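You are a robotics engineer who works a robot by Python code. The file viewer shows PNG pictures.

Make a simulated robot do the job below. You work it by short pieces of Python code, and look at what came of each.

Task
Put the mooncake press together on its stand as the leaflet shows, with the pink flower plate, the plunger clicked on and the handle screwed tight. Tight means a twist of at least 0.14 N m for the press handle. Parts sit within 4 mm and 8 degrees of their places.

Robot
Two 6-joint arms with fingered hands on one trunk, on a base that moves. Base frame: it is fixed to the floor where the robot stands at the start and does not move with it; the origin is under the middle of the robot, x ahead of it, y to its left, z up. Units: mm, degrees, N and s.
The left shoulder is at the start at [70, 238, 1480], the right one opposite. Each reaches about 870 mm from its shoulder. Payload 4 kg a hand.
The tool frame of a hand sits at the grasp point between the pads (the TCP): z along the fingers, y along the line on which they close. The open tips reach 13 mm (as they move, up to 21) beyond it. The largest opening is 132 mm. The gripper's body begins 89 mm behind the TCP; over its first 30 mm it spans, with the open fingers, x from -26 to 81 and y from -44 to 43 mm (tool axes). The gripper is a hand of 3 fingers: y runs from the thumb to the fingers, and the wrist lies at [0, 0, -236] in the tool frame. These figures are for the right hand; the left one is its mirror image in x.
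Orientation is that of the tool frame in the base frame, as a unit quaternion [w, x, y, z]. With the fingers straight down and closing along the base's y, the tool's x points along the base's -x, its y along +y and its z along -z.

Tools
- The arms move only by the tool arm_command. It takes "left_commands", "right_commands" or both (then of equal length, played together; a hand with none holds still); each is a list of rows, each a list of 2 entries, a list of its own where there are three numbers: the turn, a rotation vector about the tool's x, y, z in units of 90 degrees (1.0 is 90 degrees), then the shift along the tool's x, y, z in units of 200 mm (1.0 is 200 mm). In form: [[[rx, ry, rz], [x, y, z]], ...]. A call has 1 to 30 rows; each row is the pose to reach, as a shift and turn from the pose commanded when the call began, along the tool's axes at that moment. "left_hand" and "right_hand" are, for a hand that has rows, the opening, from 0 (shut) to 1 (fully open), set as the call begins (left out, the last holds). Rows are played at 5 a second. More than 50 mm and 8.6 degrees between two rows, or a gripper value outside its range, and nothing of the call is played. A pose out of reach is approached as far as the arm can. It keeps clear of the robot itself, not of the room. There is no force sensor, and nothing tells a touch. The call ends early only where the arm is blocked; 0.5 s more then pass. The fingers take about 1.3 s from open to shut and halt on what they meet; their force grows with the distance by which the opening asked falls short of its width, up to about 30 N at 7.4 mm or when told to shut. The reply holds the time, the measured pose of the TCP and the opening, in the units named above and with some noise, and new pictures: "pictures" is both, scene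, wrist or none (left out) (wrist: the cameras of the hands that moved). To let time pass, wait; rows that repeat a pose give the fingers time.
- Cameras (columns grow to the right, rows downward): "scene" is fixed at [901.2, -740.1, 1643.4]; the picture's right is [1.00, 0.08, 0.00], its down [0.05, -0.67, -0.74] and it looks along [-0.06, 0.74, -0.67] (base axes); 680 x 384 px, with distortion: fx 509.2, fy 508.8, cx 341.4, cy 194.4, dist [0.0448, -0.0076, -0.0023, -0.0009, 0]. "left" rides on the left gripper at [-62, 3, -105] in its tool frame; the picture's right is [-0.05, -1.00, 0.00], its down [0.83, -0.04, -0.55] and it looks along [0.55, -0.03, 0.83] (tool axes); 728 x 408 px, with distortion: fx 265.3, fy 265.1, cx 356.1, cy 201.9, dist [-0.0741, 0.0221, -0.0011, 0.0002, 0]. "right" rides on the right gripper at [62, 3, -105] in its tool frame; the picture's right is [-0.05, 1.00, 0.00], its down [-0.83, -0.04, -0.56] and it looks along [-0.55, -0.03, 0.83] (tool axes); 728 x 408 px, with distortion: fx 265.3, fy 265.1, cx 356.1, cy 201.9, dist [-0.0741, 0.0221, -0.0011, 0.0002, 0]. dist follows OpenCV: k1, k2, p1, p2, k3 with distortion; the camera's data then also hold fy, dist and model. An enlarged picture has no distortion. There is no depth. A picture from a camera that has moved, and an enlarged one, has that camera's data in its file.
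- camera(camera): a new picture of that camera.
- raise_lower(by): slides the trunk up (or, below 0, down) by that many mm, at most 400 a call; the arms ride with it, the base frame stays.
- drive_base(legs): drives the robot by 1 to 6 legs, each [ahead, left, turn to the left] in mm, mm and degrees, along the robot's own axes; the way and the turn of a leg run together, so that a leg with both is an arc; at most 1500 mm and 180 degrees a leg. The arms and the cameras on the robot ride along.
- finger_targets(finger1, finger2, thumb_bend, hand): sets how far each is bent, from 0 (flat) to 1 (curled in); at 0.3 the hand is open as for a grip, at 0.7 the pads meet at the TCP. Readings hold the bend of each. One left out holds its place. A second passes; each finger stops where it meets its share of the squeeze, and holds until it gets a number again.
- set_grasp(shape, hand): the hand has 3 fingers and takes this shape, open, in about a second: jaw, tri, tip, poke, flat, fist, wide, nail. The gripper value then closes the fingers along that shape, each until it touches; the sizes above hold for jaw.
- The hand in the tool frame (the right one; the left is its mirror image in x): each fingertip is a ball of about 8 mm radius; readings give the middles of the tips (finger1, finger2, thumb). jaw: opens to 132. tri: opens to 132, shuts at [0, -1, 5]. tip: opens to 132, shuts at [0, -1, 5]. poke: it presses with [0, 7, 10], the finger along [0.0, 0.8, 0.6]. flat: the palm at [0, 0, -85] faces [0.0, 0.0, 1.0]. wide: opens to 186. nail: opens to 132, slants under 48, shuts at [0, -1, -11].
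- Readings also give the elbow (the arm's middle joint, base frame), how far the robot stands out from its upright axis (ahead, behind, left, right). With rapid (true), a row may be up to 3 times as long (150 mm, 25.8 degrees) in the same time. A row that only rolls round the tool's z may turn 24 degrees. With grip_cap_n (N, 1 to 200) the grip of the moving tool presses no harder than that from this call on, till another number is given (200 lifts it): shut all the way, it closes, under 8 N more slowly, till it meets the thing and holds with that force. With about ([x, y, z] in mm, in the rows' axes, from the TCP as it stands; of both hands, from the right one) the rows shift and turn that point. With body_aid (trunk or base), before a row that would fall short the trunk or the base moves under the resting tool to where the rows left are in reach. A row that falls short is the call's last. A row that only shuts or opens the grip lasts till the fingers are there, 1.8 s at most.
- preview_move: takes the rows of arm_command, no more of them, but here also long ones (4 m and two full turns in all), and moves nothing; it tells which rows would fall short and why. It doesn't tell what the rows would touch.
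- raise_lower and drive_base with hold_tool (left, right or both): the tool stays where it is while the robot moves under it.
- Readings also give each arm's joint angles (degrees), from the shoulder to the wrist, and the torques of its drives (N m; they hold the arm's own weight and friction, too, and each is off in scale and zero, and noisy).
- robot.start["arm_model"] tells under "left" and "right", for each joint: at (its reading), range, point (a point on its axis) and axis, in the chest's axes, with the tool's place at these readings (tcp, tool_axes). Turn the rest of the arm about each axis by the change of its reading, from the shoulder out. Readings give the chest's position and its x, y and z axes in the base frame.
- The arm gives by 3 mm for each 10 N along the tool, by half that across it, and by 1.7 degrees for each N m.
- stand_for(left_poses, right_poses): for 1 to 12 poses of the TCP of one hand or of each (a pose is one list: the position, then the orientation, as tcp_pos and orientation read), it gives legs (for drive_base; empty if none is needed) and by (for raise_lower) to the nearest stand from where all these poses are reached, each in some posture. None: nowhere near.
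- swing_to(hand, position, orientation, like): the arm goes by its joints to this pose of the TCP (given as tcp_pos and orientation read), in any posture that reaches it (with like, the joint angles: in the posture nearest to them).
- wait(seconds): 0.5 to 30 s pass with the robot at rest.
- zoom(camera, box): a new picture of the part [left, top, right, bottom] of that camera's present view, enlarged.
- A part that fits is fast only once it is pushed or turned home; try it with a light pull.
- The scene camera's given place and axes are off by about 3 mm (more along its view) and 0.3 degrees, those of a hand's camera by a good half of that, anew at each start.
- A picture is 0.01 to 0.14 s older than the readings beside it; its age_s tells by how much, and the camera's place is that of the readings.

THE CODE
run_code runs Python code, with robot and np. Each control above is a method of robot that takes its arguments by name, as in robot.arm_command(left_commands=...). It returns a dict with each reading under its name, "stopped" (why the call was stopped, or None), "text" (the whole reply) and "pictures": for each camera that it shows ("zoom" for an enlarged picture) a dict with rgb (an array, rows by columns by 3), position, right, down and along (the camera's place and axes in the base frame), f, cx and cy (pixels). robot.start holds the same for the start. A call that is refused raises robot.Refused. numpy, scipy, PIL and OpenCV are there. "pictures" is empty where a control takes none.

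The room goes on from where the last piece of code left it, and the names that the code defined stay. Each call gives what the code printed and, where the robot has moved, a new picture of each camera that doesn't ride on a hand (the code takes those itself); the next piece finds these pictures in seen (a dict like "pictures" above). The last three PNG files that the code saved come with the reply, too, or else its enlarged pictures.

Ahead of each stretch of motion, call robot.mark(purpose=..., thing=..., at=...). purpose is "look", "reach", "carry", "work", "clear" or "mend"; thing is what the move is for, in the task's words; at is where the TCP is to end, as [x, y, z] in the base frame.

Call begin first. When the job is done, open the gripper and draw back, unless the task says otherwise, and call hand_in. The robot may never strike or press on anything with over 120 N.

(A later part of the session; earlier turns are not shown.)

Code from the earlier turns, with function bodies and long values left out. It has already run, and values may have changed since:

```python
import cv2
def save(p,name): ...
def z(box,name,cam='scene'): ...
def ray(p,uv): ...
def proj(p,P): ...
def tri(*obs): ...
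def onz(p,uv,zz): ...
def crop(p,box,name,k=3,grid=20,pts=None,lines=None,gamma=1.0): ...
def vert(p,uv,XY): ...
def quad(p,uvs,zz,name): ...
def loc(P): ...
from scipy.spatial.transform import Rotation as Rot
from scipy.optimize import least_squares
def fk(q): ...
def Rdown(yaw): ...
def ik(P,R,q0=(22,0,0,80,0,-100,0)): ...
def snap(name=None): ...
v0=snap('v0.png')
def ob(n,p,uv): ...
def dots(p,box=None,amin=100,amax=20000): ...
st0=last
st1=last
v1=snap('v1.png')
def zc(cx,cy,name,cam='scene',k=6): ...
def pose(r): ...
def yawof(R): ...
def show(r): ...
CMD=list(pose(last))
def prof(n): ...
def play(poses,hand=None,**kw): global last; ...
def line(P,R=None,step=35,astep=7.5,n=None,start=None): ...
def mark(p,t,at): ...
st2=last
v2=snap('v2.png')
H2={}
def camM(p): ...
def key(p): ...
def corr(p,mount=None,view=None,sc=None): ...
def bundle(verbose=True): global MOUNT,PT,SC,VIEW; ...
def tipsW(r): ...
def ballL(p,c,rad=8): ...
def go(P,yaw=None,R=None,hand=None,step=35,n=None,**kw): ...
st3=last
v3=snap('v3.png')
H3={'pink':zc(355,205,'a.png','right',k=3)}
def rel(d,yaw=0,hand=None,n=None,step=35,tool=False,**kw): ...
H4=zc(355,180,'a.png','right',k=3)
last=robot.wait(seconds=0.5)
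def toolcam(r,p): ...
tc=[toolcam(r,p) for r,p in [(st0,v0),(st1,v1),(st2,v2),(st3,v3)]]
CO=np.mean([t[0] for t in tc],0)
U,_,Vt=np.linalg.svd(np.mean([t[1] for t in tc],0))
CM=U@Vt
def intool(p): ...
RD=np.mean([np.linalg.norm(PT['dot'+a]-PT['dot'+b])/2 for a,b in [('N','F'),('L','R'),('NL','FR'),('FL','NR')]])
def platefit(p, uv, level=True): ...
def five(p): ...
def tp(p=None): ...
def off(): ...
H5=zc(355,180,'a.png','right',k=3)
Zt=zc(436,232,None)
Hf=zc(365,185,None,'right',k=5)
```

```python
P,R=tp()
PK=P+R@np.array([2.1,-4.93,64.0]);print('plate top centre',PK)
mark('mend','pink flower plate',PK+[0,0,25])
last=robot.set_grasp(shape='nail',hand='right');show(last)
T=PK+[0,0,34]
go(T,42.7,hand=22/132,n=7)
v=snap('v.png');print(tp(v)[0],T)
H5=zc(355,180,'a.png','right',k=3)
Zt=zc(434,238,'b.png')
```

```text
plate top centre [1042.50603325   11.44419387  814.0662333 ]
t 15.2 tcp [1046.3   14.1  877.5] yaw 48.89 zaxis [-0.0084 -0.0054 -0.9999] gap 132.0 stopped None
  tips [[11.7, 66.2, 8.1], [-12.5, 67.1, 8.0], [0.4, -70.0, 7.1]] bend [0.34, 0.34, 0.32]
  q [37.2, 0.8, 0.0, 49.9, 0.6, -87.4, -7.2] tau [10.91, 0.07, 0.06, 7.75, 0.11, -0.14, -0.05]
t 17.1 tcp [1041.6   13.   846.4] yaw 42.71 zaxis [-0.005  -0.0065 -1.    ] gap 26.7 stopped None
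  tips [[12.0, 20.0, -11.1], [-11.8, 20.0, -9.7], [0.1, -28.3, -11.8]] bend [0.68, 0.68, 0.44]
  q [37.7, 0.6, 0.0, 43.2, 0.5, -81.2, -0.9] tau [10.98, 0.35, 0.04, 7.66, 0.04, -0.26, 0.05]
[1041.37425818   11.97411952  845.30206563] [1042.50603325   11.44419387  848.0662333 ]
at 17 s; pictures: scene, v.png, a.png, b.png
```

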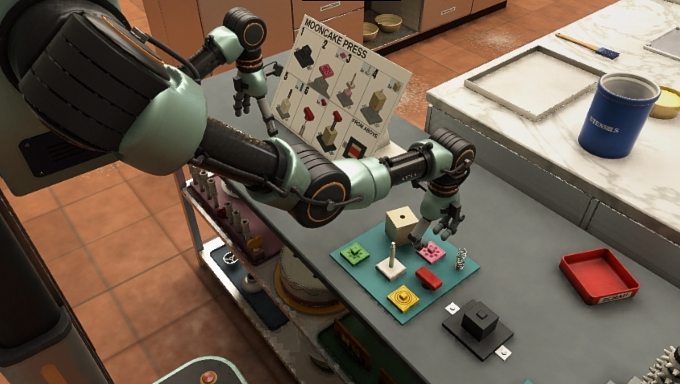

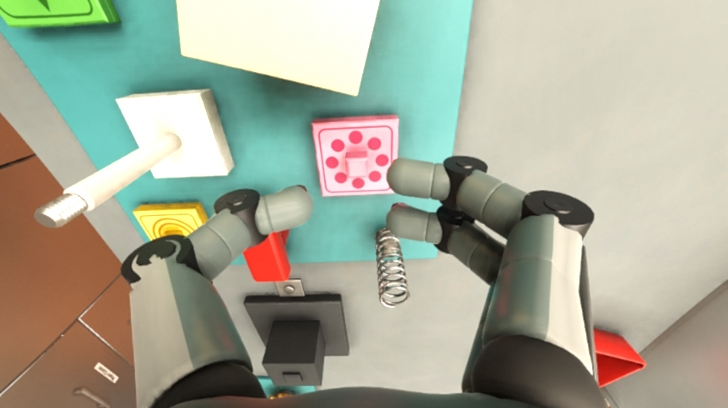

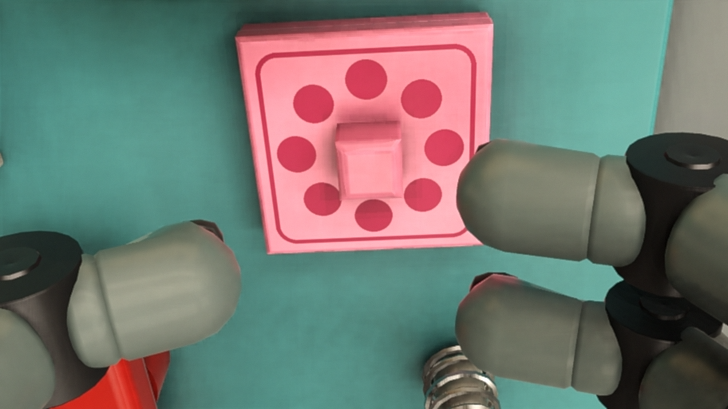

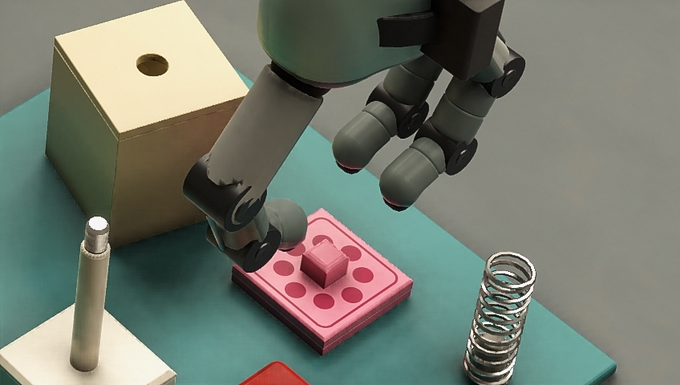

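```python
r=robot.preview_move(right_commands=[[[0,0,0],[0,0,0]]]);print(r['text'])
v=snap('v.png')
Hf=zc(350,195,None,'right',k=4.5);crop(Hf,(0,0,728,408),'b.png',k=1.4,grid=50,gamma=0.7)
Zt=zc(434,238,None)
crop(Zt,(190,100,450,300),'a.png',k=4,gamma=0.6);
```

```text
every row is in reach
right fingertips at the last pose, as now bent (base frame): [[1048.0, 35.0, 858.0], [1064.0, 17.0, 857.0], [1021.0, -6.0, 859.0]]
at 17 s; pictures: scene, v.png, b.png, a.png
```

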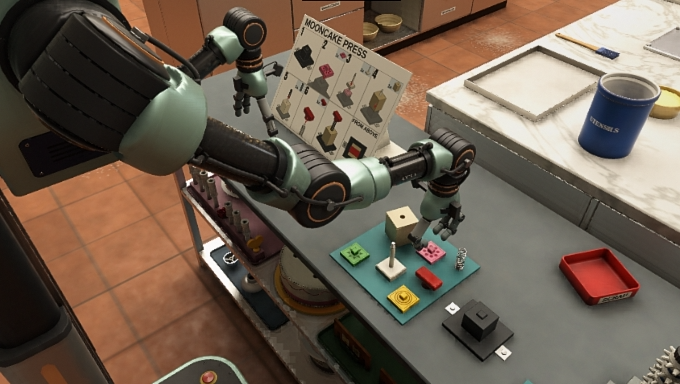

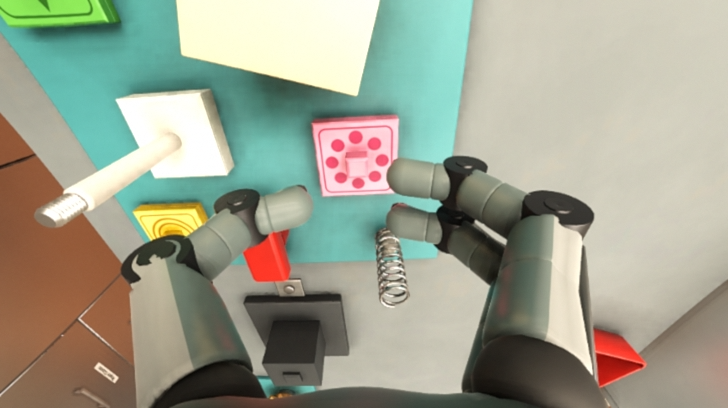

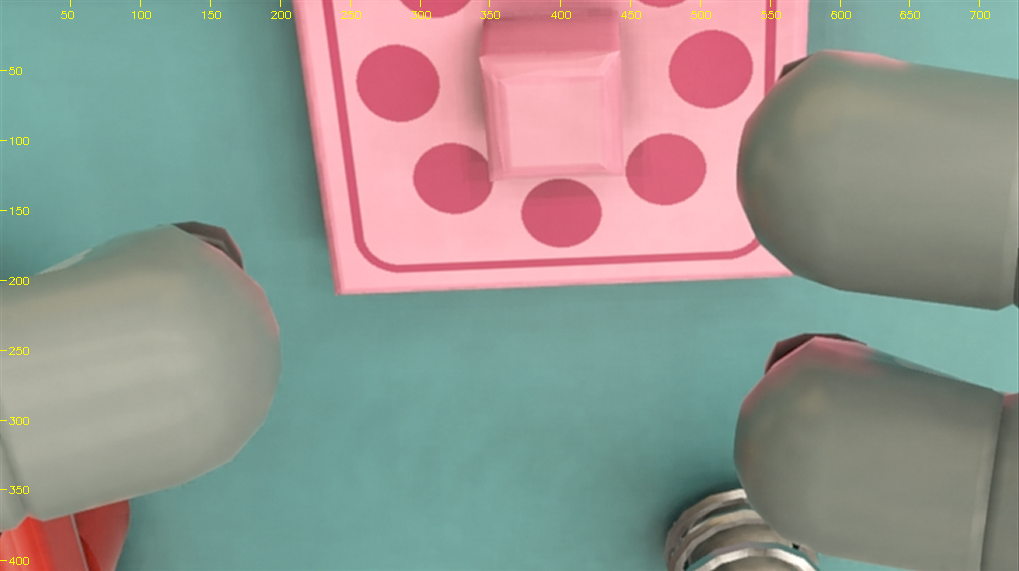

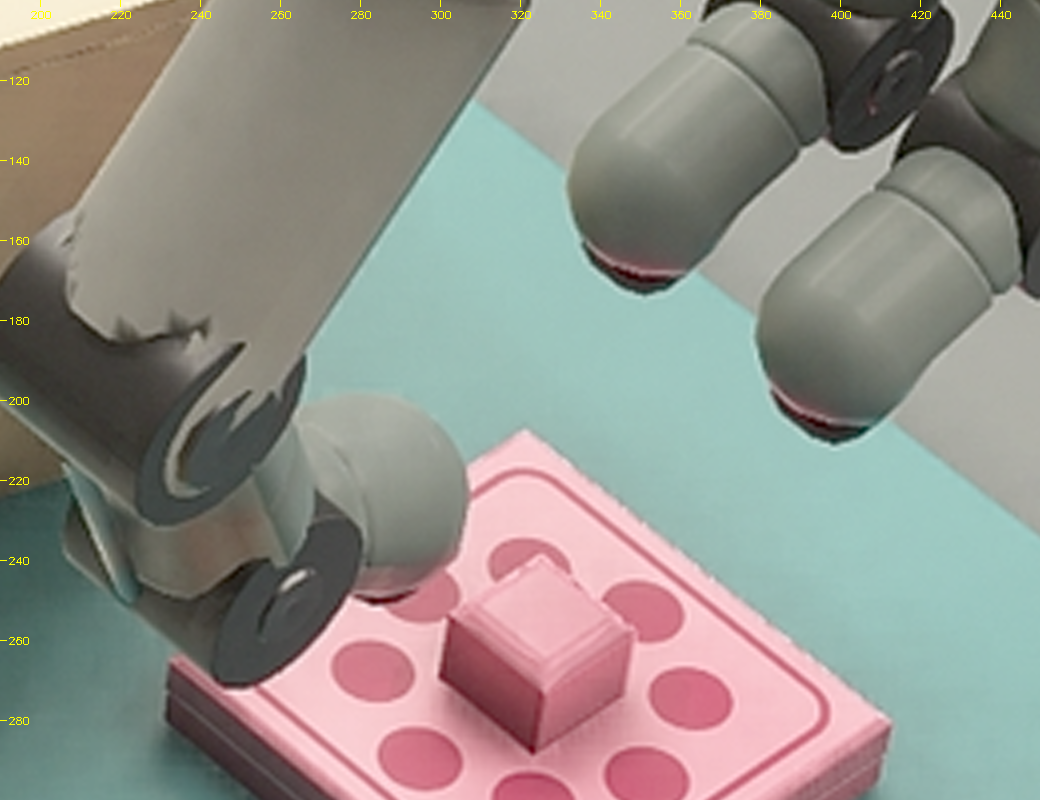

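```python
q=corr(Zt)
crop(q,(285,225,365,300),'a.png',k=11,grid=5,gamma=0.9)
crop(q,(290,280,425,365),'b.png',k=7,grid=5,gamma=0.8)
b=onz(q,(323.5,288),814.0);print(b,[round(vert(q,u,b)-814,1) for u in [(325.3,273),(326,266)]])
print(five(H5),platefit(H5,five(H5)))
P,R=tp();qh=corr(Hf,view=np.zeros(6))
X,rr=tri((q,(349,172)),(qh,(560,48)));print('nail1',R.T@(X-P),rr)
X,rr=tri((q,(395,209)),(qh,(553,250)));print('nail2',R.T@(X-P),rr)
```

```text
[1041.07782329    2.68050142  814.        ] [np.float64(8.0), np.float64(11.7)]
[(296.2, 153.7), (313.1, 103.5), (365.7, 79.1), (420.9, 98.3), (443.6, 147.0)] (array([ 9.000e-02, -3.000e-01,  3.216e+01, -9.000e-02,  2.000e-02,
        3.000e-02]), np.float64(0.6))
nail1 [11.9341108  18.39684828  3.37255284] [1.8, 1.8]
nail2 [-11.58528258  17.79825118   2.36269307] [1.4, 1.4]
at 17 s; pictures: a.png, b.png
```

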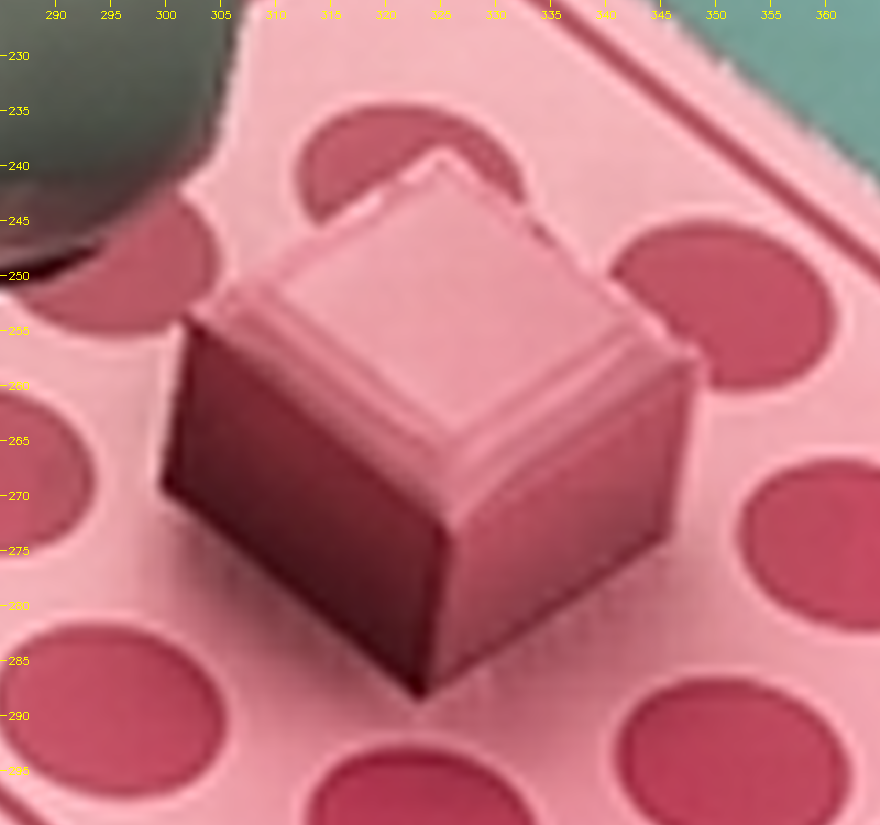

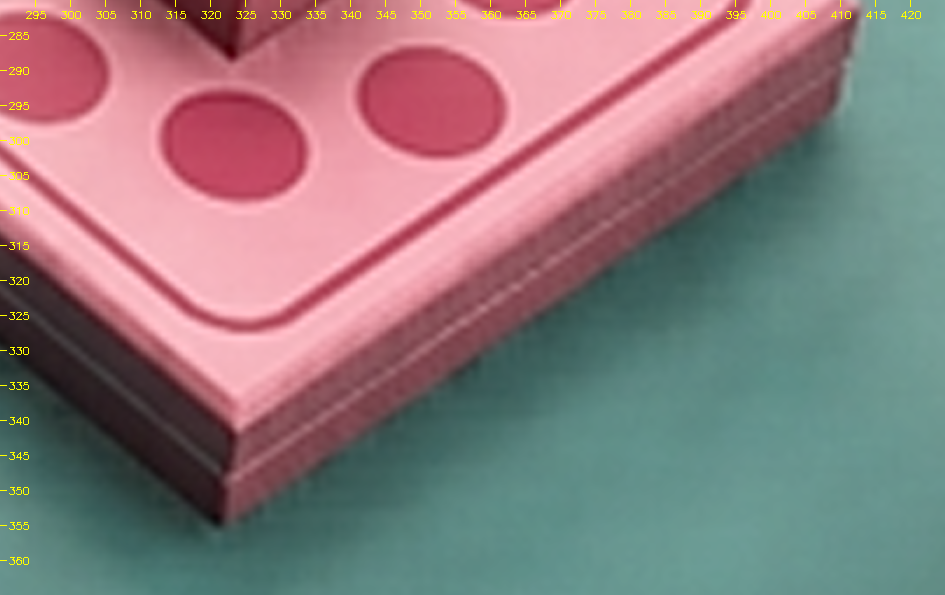

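```python
P,R=tp()
PK=P+R@np.array([0.09,-0.3,32.16]);print(PK)
T=PK-R@np.array([0,-1.5,2.0])
mark('mend','pink flower plate',T)
go(T,hand=14/132,step=10)
print(tp()[0],T,CMD[0])
H5=zc(355,205,'a.png','right',k=3)
Zt=zc(434,238,'b.png')
print(dots(H5))
```

```text
[1040.90343324   11.68935409  813.1452478 ]
t 18.6 tcp [1041.3   12.7  817. ] yaw 42.71 zaxis [-0.0042 -0.0047 -1.    ] gap 13.0 stopped None
  tips [[11.5, 15.7, -11.2], [-12.0, 14.6, -10.9], [-0.2, -15.6, -11.6]] bend [0.71, 0.71, 0.56]
  q [41.8, 0.5, 0.0, 30.4, 0.4, -72.5, -1.0] tau [11.07, -0.22, 0.23, 6.77, 0.13, -0.03, 0.0]
[1042.22328616   12.30835397  816.88710431] [1042.01845184   12.7147637   815.13403353] [1043.82611831   13.43971613  815.98181026]
[(369.1, 226.2, 30.3, 46.0, 0.98), (329.6, 190.9, 10.9, 77.4, 0.78), (424.8, 184.4, 44.9, 67.7, 0.74), (400.1, 165.7, 11.8, 34.8, 0.96), (336.3, 66.0, 54.6, 181.5, 0.65), (232.7, 23.3, 7.2, 83.7, 0.78), (330.6, 8.5, 19.6, 79.7, 0.85)]
at 19 s; pictures: scene, a.png, b.png
```

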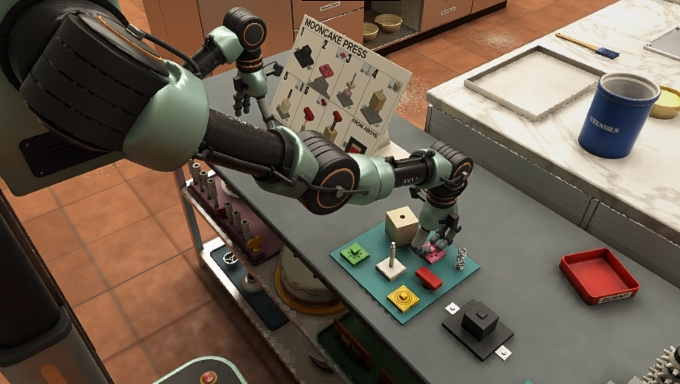

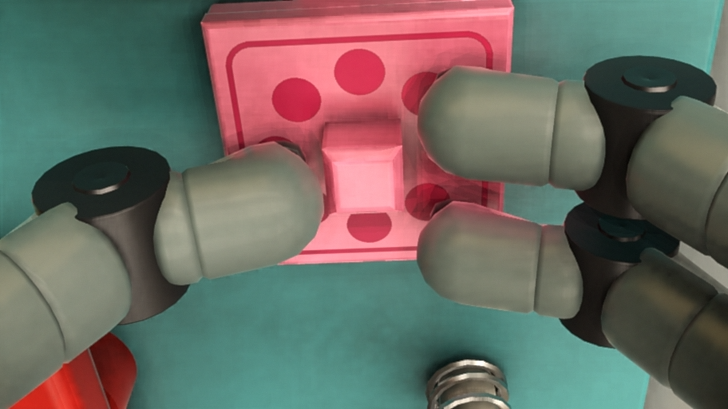

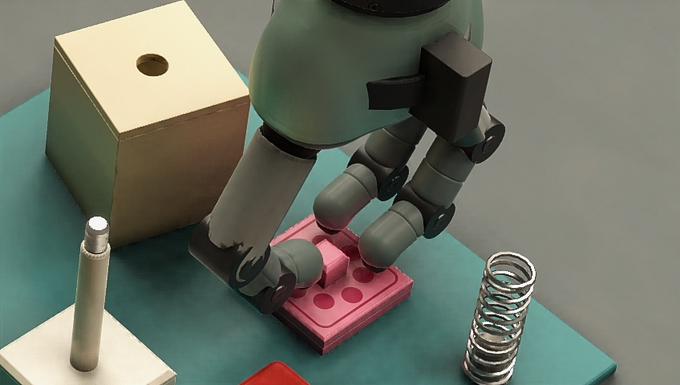

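```python
def blob(p,uv,rad=30):
    im=cv2.GaussianBlur(p['rgb'],(0,0),0.8).astype(float);x,y=uv
    pts=[]
    g=im[...,1]/(im[...,0]+1)
    from scipy.ndimage import map_coordinates
    for t in np.linspace(0,2*np.pi,48,endpoint=False):
        rr=np.arange(rad*0.35,rad*1.15,0.25);v=map_coordinates(g,[y+rr*np.sin(t),x+rr*np.cos(t)],order=1,mode='nearest');d=np.gradient(v);i=d.argmax()
        pts.append([x+rr[i]*np.cos(t),y+rr[i]*np.sin(t)])
    pts=np.array(pts,np.float32)
    (a,b),(A,B),an=cv2.fitEllipse(pts);return (round(a,1),round(b,1)),(round(A,1),round(B,1))
def pfit(p,items,x0=(0,0,0,0,0,0),tilt=0.3):
    Xm=np.array([i[0] for i in items],float);uv=np.array([i[1] for i in items],float);sg=np.array([i[2] for i in items])[:,None];q=intool(p)
    def f(x): return np.r_[((proj(q,Rot.from_rotvec(np.radians(x[3:])).apply(Xm)+x[:3])-uv)/sg).ravel(),x[3:5]/tilt]
    s=least_squares(f,x0);return s.x.round(2),np.abs(s.fun).max().round(1)
def DOT(a): return (RD*np.cos(np.radians(a)),RD*np.sin(np.radians(a)),0)
print(blob(H5,(297,99)),blob(H5,(359,72)))
print(pfit(H5,[(DOT(-45),blob(H5,(297,99))[0],.3),(DOT(0),blob(H5,(359,72))[0],.3),((22.8,-22.8,1),(202,21),1.5),((22.8,22.8,1),(514,6),1.5)]))
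mark('mend','pink flower plate',tp()[0]+CMD[1]@[0,-1.8,6.5])
play([(CMD[0]+CMD[1]@[0,-1.8,1.5],CMD[1]),(CMD[0]+CMD[1]@[0,-1.8,5.0],CMD[1]),(CMD[0]+CMD[1]@[0,-1.8,7.5],CMD[1])])
print(tp()[0],CMD[0])
H5=zc(355,195,'a.png','right',k=3)
Zt=zc(434,238,'b.png')
```

```text
((296.1, 99.4), (43.2, 48.6)) ((359.2, 71.5), (45.7, 50.3))
(array([ 0.11, -1.21,  2.71, -0.04, -0.03, -0.01]), np.float64(0.7))
t 19.6 tcp [1040.8   13.4  811.8] yaw 42.61 zaxis [-0.0034 -0.0029 -1.    ] gap 14.0 stopped None
  tips [[11.5, 15.7, -11.2], [-12.0, 14.6, -10.9], [-0.2, -15.6, -11.6]] bend [0.72, 0.72, 0.56]
  q [42.7, 0.4, 0.0, 27.4, 0.3, -70.3, -0.9] tau [9.02, 0.46, -0.18, 4.72, 0.13, -0.38, -0.02]
[1041.64797194   13.13652631  810.22052612] [1042.50327204   12.21902873  808.48181026]
at 20 s; pictures: scene, a.png, b.png
```

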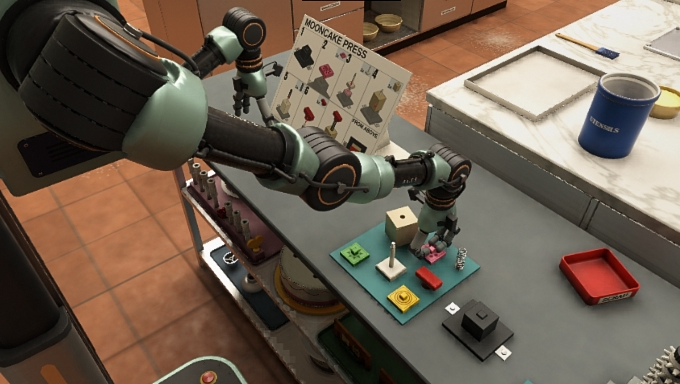

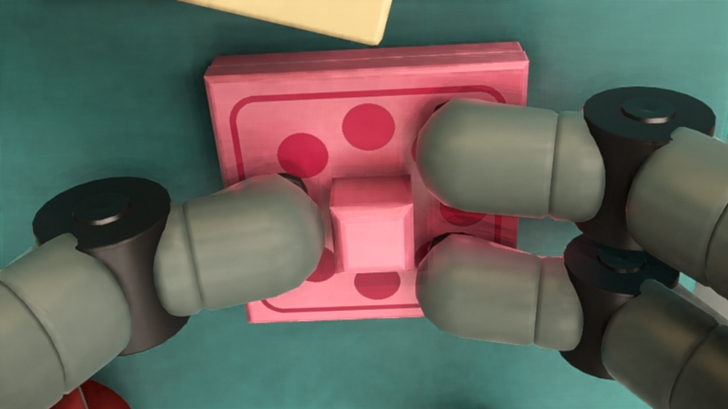

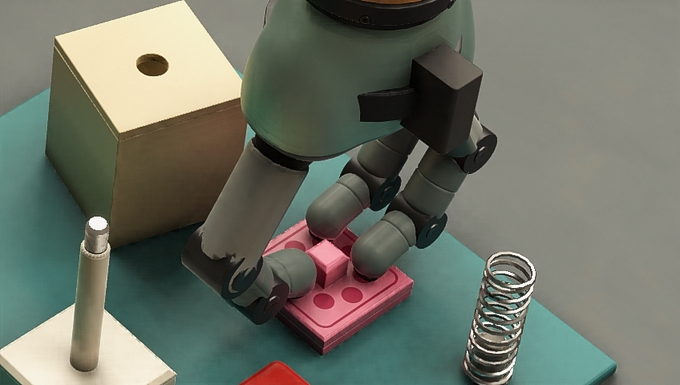

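```python
def pf2(p,nl,l,c1,c2,tilt=0.3):
    it=[(DOT(0),blob(p,l)[0],.3),((22.8,-22.8,1),c1,1.5),((22.8,22.8,1),c2,1.5)]
    if nl: it.append((DOT(-45),blob(p,nl)[0],.3))
    return pfit(p,it,tilt=tilt)
print(pf2(H5,(303,155),(368,126),(203,76),(529,60)))
mark('mend','pink flower plate',tp()[0])
play([tuple(CMD)],hand=0.0,grip_cap_n=5)
H5=zc(355,195,'a.png','right',k=3)
Zt=zc(434,238,'b.png')
```

```text
(array([-1.03,  0.11, -3.45, -0.03, -0.01, -0.25]), np.float64(0.4))
t 20.4 tcp [1041.1   13.7  811.7] yaw 42.61 zaxis [-0.0034 -0.0029 -1.    ] gap 7.6 stopped None
  tips [[11.6, 8.2, -11.6], [-12.2, 11.7, -11.3], [0.1, -13.8, -12.4]] bend [0.75, 0.73, 0.57]
  q [42.8, 0.4, 0.0, 27.4, 0.3, -70.3, -0.9] tau [8.79, -0.12, 0.54, 4.53, 0.05, -0.26, -0.01]
at 20 s; pictures: scene, a.png, b.png
```

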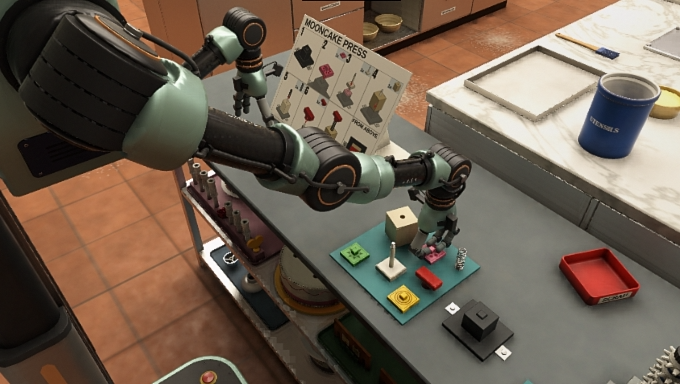

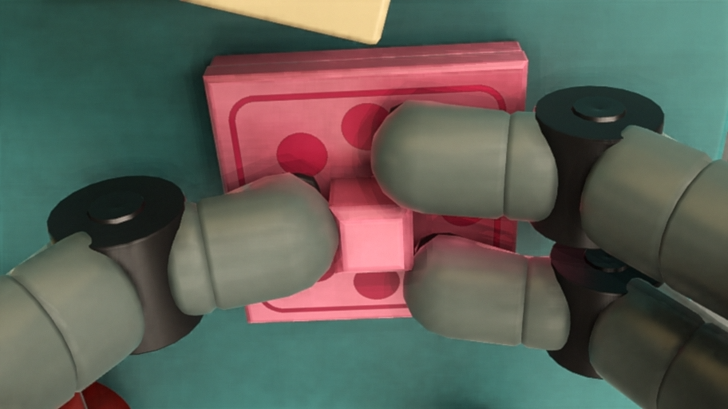

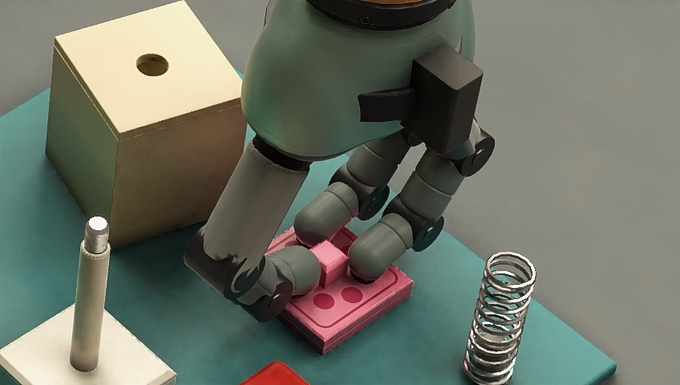

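```python
mark('carry','pink flower plate',tp()[0]+[0,0,16])
play([(CMD[0]+[0,0,d],CMD[1]) for d in (3,7,13,18)])
print(tp()[0],CMD[0])
H5=zc(355,195,'a.png','right',k=3)
Zt=zc(434,238,'b.png')
```

```text
t 21.6 tcp [1040.3   12.   828.7] yaw 42.82 zaxis [-0.0061 -0.0039 -1.    ] gap 4.7 stopped None
  tips [[11.1, 6.1, -12.0], [-12.2, 11.7, -11.3], [0.3, -13.2, -12.0]] bend [0.76, 0.73, 0.89]
  q [38.9, 0.5, 0.0, 37.6, 0.4, -76.8, -0.9] tau [10.94, -0.31, 0.31, 7.02, 0.05, -0.14, -0.02]
[1040.12638156   10.23917846  826.73723568] [1042.50327204   12.21902873  826.48181026]
at 22 s; pictures: scene, a.png, b.png
```

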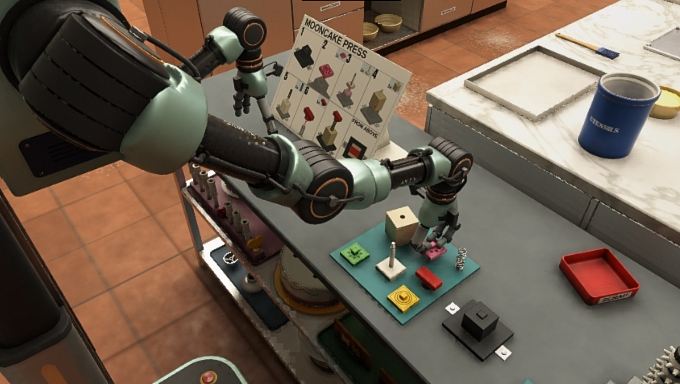

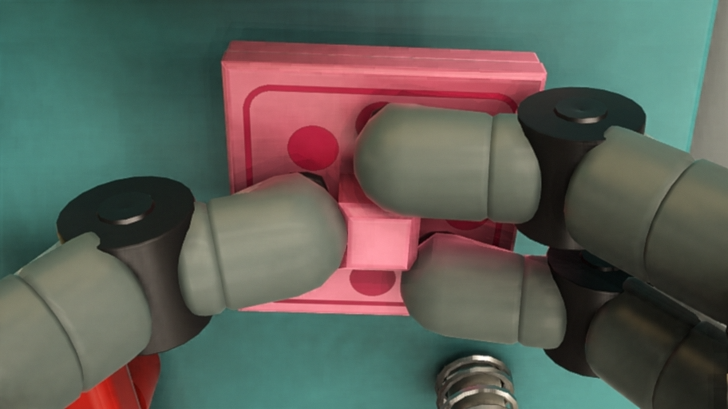

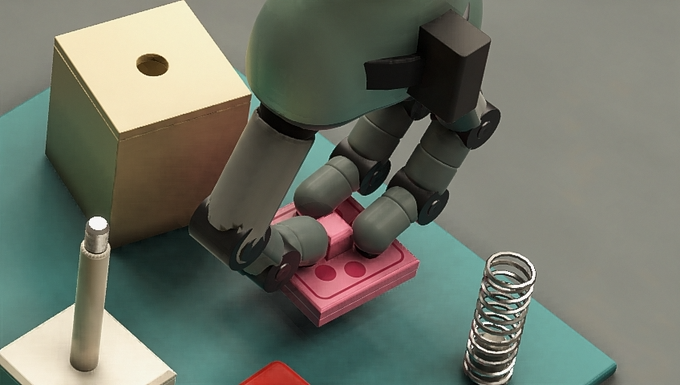

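```python
it=[(DOT(-45),blob(H5,(313,148))[0],.3),((22.8,-22.8,1),(221,61),1.0),((22.8,22.8,1),(547,72),1.0),((22.8,-22.8,8.5),(230,41),1.5),((22.8,22.8,8.5),(537,52),1.5),((-22.8,-22.8,1),(238,311),2)]
x,e_=pfit(H5,it,tilt=3);print(x,e_)
STC=np.mean([PT['post'+k] for k in ('NL','NR','FR','FL')],0);print('stand',STC)
def spline(W,Rs=None,step=30,astep=7.0,n=None):
    from scipy.interpolate import BSpline
    W=np.array([CMD[0]]+[np.array(w,float) for w in W]);k=min(2,len(W)-1)
    t=np.r_[[0]*k,np.linspace(0,1,len(W)-k+1),[1]*k];C=BSpline(t,W,k)(np.linspace(0,1,400))
    s=np.r_[0,np.cumsum(np.linalg.norm(np.diff(C,axis=0),axis=1))]
    R0=CMD[1];R1=R0 if Rs is None else Rs;rv=Rot.from_matrix(R0.T@R1).as_rotvec()
    if n is None:
        n=2
        while True:
            m=np.diff(np.r_[0,prof(n)]).max()
            if m*s[-1]<=step and m*np.degrees(np.linalg.norm(rv))<=astep:break
            n+=1
    return [(np.array([np.interp(u*s[-1],s,C[:,j]) for j in range(3)]),R0@Rot.from_rotvec(u*rv).as_matrix()) for u in prof(n)]
Rt=Rdown(42.9+x[5])
T=STC+[0,0,24]-Rt@np.array([x[0],x[1],0]);print(T)
o=np.array([-2,-1,1.0])
mark('carry','pink flower plate',T)
play(spline([[1042.5,12,888],[1055,-20,888],T-o+[0,0,14],T-o],Rt,step=22))
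print(tp()[0],CMD[0])
v=snap('v.png')
H5=zc(355,185,'a.png','right',k=3)
Zt=zc(478,312,'b.png')
```

```text
[-0.86  0.77 -3.33  0.03  0.53  5.11] 0.8
stand [1118.97773504 -169.87562257  848.51727549]
[1117.82339938 -169.87259323  872.51727549]
t 25.5 tcp [1119.4 -169.4  874. ] yaw 47.80 zaxis [-0.0026 -0.0011 -1.    ] gap 4.7 stopped None
  tips [[11.1, 6.1, -12.0], [-12.2, 11.7, -11.3], [0.3, -13.2, -12.0]] bend [0.76, 0.73, 0.89]
  q [25.2, 22.8, 0.0, 62.0, 20.5, -89.1, -16.0] tau [8.12, 5.28, 0.12, 7.47, -0.05, -0.28, 0.13]
[1118.80068675 -171.34887998  872.52242451] [1119.82339938 -168.87259323  871.51727549]
at 26 s; pictures: scene, v.png, a.png, b.png
```

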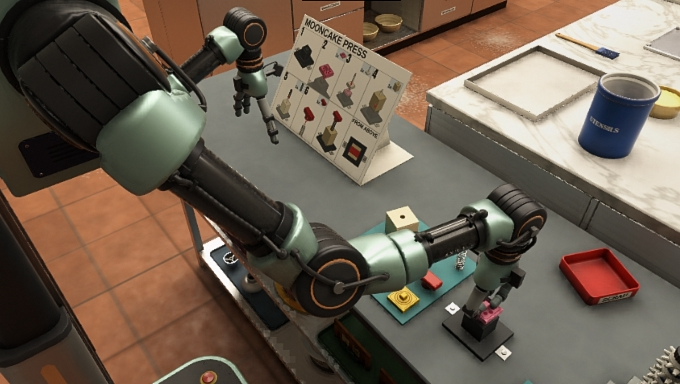

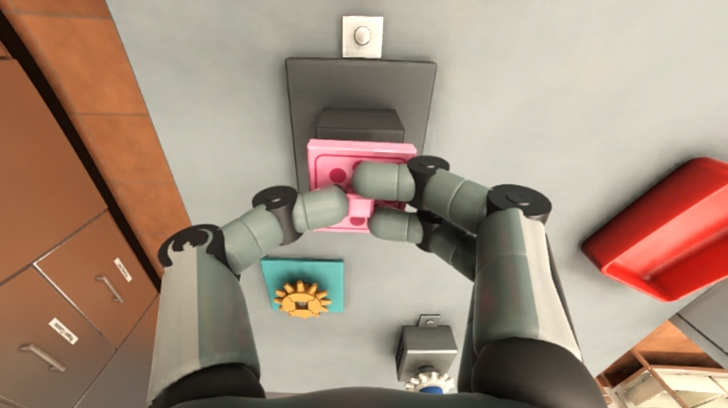

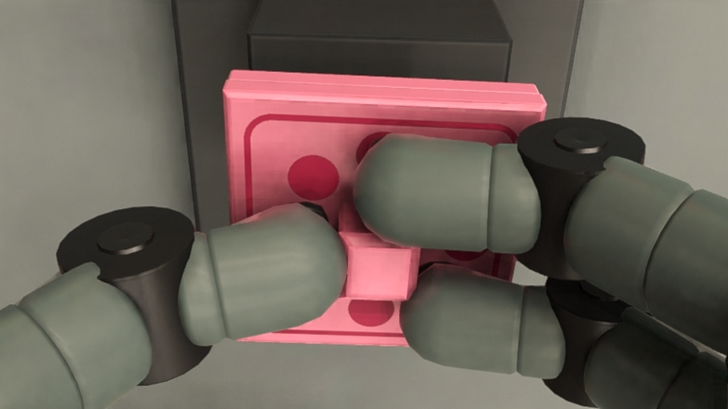

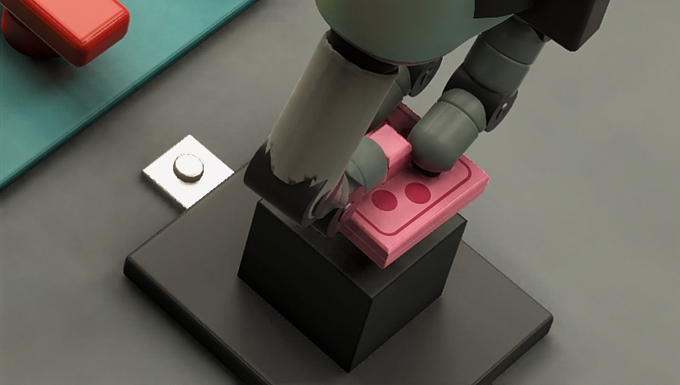

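```python
Ha=zc(360,125,None,'right',k=4.5)
crop(Ha,(0,0,728,408),'a.png',k=1.5,grid=25,gamma=0.7)
Hb=zc(360,75,None,'right',k=3.8)
crop(Hb,(0,0,728,408),'b.png',k=1.5,grid=25,gamma=0.7)
for k in PT:
    if k.startswith('post') or k.startswith('screw'): print(k,PT[k].round(1))
```

```text
postNL [1087.5 -168.8  848.4]
postNR [1117.7 -201.3  848.9]
postFR [1150.6 -171.1  848.4]
postFL [1120.1 -138.3  848.3]
postNLb [1087.6 -169.1  808.8]
screwL [1076.7 -125.   803.6]
postFLb [1120.3 -138.7  808.4]
at 26 s; pictures: a.png, b.png
```

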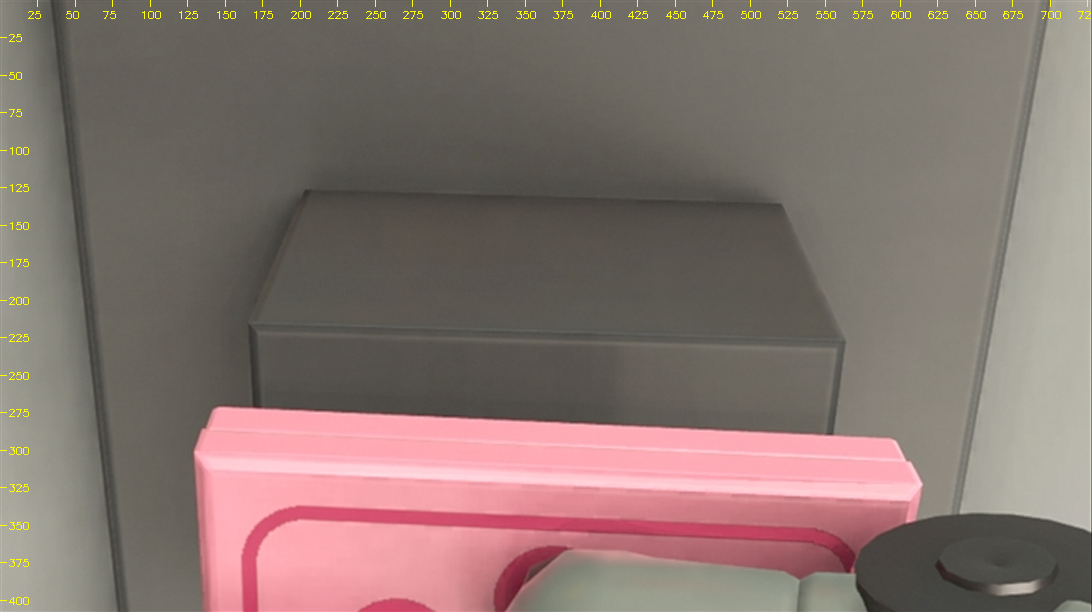

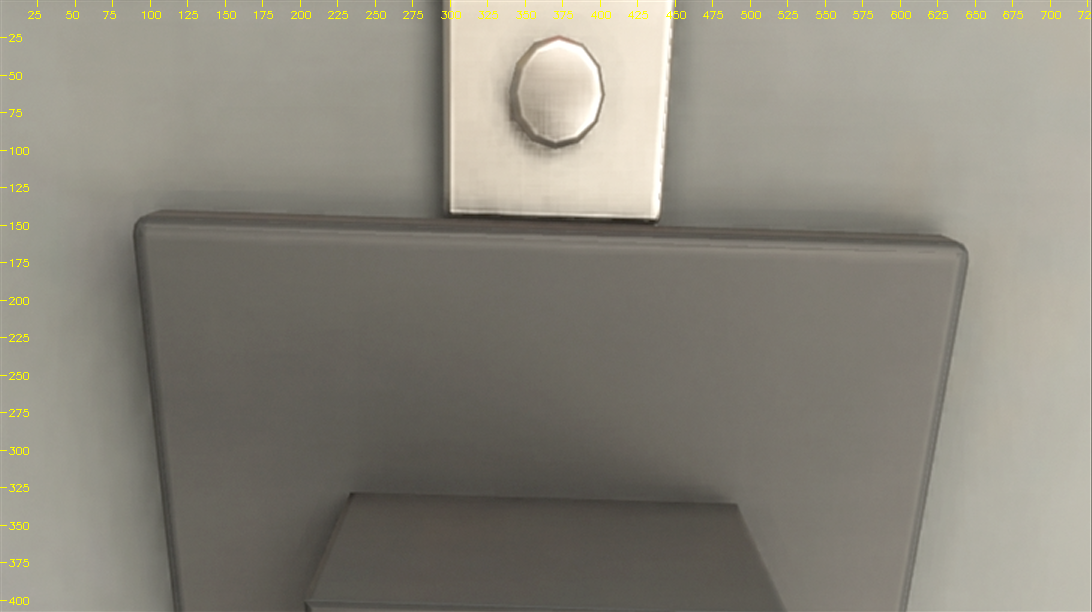

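```python
hp=22.25
xs,e_=pfit(Ha,[((hp,-hp,0.4),(165.5,215.5),1),((hp,hp,0.4),(563.5,226.5),1),((hp,-hp,39.8),(203,126.5),1),((hp,hp,39.8),(520.5,135.5),1)],x0=(0,0,24,0,0,0),tilt=0.2);print('stand in tool',xs,e_)
for hw in (22.6,22.8,23.0):
    xp,e_=pfit(Ha,[((hw,-hw,1),(129,300),1),((hw,hw,1),(614.5,322),1),((hw,-hw,4.6),(134,286),1),((hw,hw,4.6),(606.5,307.5),1)],x0=(0,0,-3,0,0,0),tilt=0.5);print('plate',hw,xp,e_)
it=[(DOT(-45),blob(H5,(313,177))[0],.3),((22.8,-22.8,1),(222,90),1.0),((22.8,22.8,1),(547,104),1.0),((-22.8,-22.8,1),(238,341),2)]
print(pfit(H5,it,tilt=1))
# plate size from the earlier full view
q=corr(H2['pink']);zz=np.mean([PT[k][2] for k in PT if k.startswith('dot')])
quad(q,[(184,68),(538,45),(530,374),(220,390)],zz-1,'plate')
crop(Zt,(300,140,520,320),'a.png',k=5,grid=10,gamma=0.7);
```

```text
stand in tool [-0.1   0.78 23.   -0.09 -0.    4.53] 0.5
plate 22.6 [-0.36  0.63 -4.05  0.12 -0.03  5.75] 0.4
plate 22.8 [-0.93  0.61 -3.12  0.12 -0.01  5.75] 0.4
plate 23.0 [-1.49  0.6  -2.19  0.12  0.    5.75] 0.4
(array([-0.96,  0.71, -3.39, -0.16,  0.16,  5.46]), np.float64(0.5))
plate c [1045.7   18.4  812.6] len [45.9 46.  45.6 45.8] ang [  49.   -41.  -131.3  139.3]
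at 26 s; pictures: a.png
```

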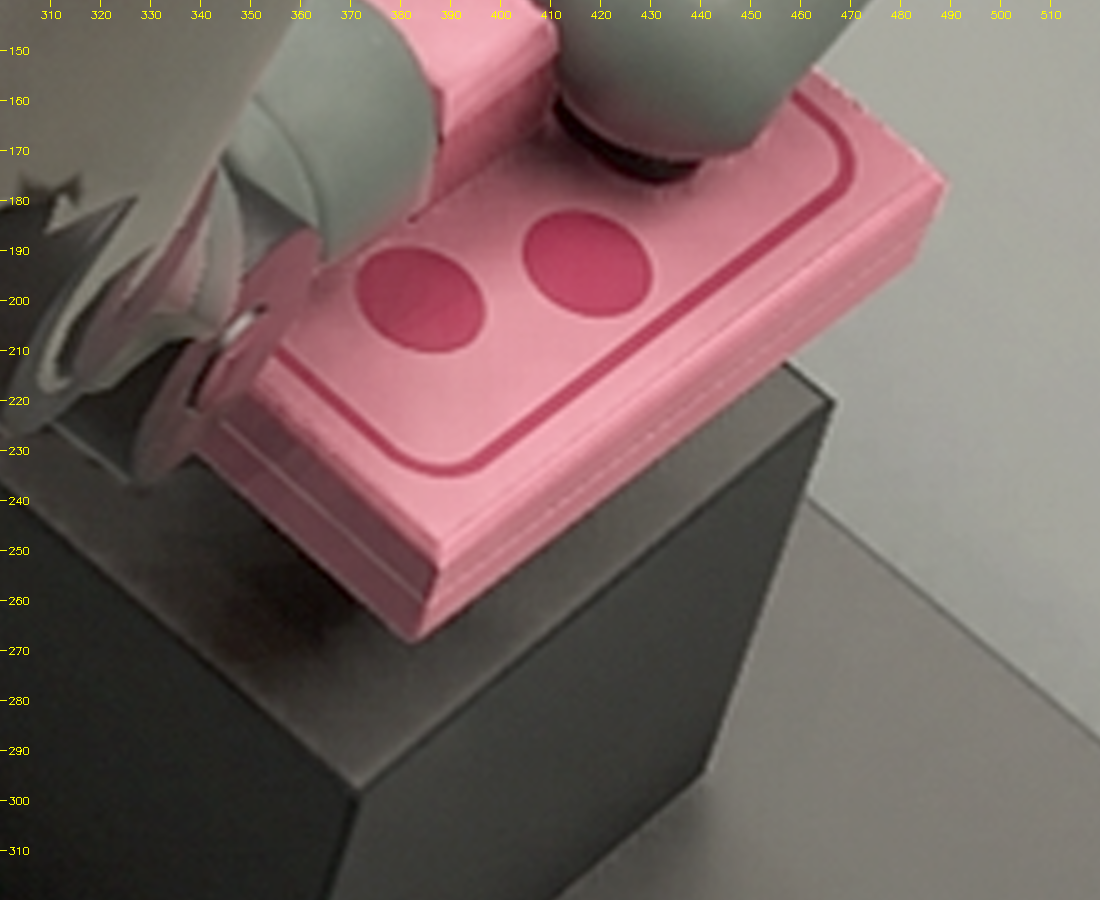

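```python
q=corr(Zt);z0=848.1
A=[onz(q,u,z0) for u in [(371.5,298),(466.5,220.5)]];B=[onz(q,u,z0+25.7) for u in [(387.5,253.5),(489,177)]]
Rs=Rdown(42.9)
print('scene: plate-post',Rs.T@(np.mean(B,0)-np.mean(A,0))+[0.6,0,0],[np.degrees(np.arctan2(*(X[1]-X[0])[1::-1])) for X in (A,B)])
mark('carry','pink flower plate',tp()[0]+[0,0,-12.5])
rel([0.8,0.1,12.5],yaw=1.1,tool=True,step=6)
Ha=zc(360,145,None,'right',k=4.5)
crop(Ha,(0,0,728,408),'a.png',k=1.5,grid=25,gamma=0.7)
Zt=zc(478,312,None)
crop(Zt,(300,140,520,320),'b.png',k=5,grid=10,gamma=0.7);
```

```text
scene: plate-post [ -1.02537523  -1.05803339 -25.7       ] [np.float64(42.571883608508784), np.float64(40.94274323639253)]
t 26.6 tcp [1116.6 -168.5  861.5] yaw 49.04 zaxis [ 0.0023 -0.0051 -1.    ] gap 4.7 stopped None
  tips [[11.1, 6.1, -12.0], [-12.2, 11.7, -11.3], [0.3, -13.2, -12.0]] bend [0.76, 0.73, 0.89]
  q [25.0, 22.0, 0.0, 60.1, 19.7, -86.9, -17.6] tau [9.09, 4.86, 0.55, 7.0, -0.04, -0.03, 0.01]
at 27 s; pictures: scene, a.png, b.png
```

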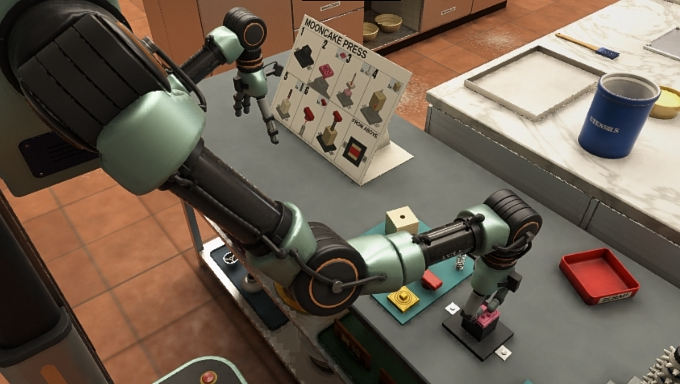

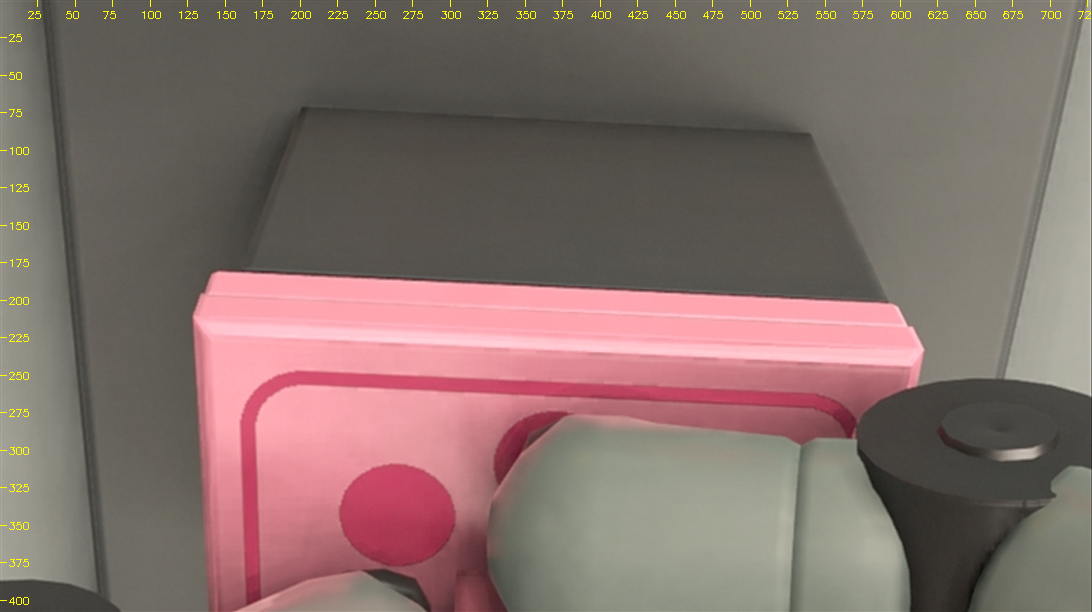

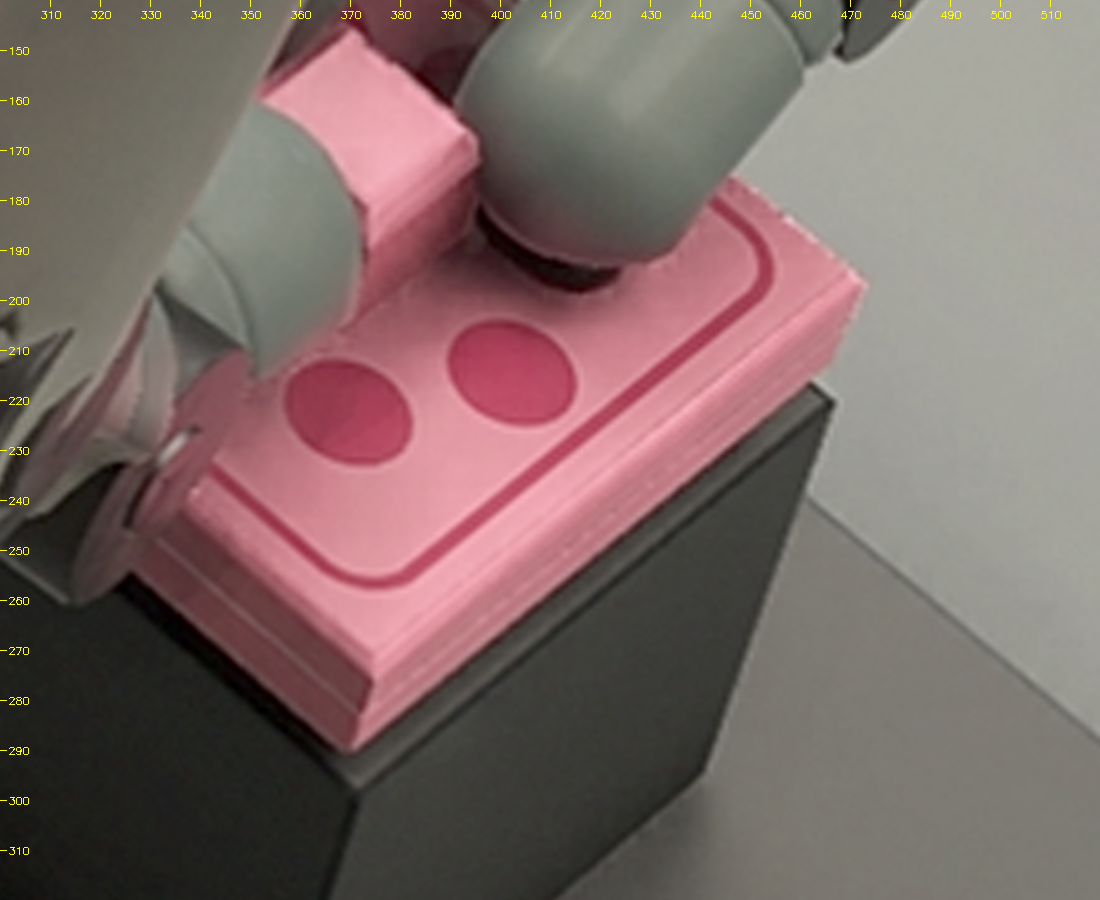

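```python
xs,e_=pfit(Ha,[((hp,-hp,0.4),(163,179),2),((hp,hp,0.4),(590,202),2),((hp,-hp,39.8),(201,71),1),((hp,hp,39.8),(540,89),1)],x0=(0,0,11,0,0,0),tilt=0.3);print('stand in tool',xs,e_)
hw=22.8
xp,e_=pfit(Ha,[((hw,-hw,1),(128,211),1),((hw,hw,1),(615.5,233),1),((hw,-hw,4.6),(133,195.5),1),((hw,hw,4.6),(608,218),1)],x0=(0,0,-3,0,0,0),tilt=0.5);print('plate',xp,e_)
q=corr(Zt)
for dz in (12.2,13.2):
    B=[onz(q,u,z0+dz) for u in [(374,275.5),(473,197)]]
    print('scene: plate-post',Rs.T@(np.mean(B,0)-np.mean(A,0))+[0.6,0,0],[np.degrees(np.arctan2(*(X[1]-X[0])[1::-1])) for X in (A,B)])
```

```text
stand in tool [-2.22  1.24 10.49 -0.03  0.23  6.01] 0.8
plate [-0.94  0.6  -3.13  0.1   0.12  5.79] 0.6
scene: plate-post [  1.20699332  -0.906811   -12.2       ] [np.float64(42.571883608508784), np.float64(42.0441118104489)]
scene: plate-post [  0.89466958  -1.60112509 -13.2       ] [np.float64(42.571883608508784), np.float64(42.04411181044898)]
at 27 s; pictures: none, as the robot has not moved
```

```python
def relrows(ds,yaw=0,hand=None,**kw):
    R=Rot.from_euler('z',yaw,degrees=True).as_matrix()@CMD[1]
    return play([(CMD[0]+CMD[1]@np.array(d,float),R) for d in ds],hand=hand,**kw)
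mark('carry','pink flower plate',tp()[0]+[0,0,-5.5])
relrows([[-1.2,0.7,0.5],[-1.2,0.7,2.5],[-1.2,0.7,4.5],[-1.2,0.7,6.3]])
Ha=zc(360,145,None,'right',k=4.5)
crop(Ha,(0,0,728,408),'a.png',k=1.5,grid=25,gamma=0.7)
Zt=zc(478,312,None)
crop(Zt,(300,140,520,320),'b.png',k=5,grid=10,gamma=0.7);
```

```text
t 27.7 tcp [1117.1 -168.6  855.5] yaw 49.04 zaxis [ 0.0056 -0.0021 -1.    ] gap 4.9 stopped None
  tips [[11.1, 6.1, -12.0], [-12.2, 11.7, -11.3], [0.3, -13.2, -12.0]] bend [0.76, 0.73, 0.89]
  q [25.5, 21.9, 0.0, 58.5, 19.5, -85.6, -18.1] tau [6.09, 5.23, 0.38, 5.52, 0.24, -0.32, 0.0]
at 28 s; pictures: scene, a.png, b.png
```

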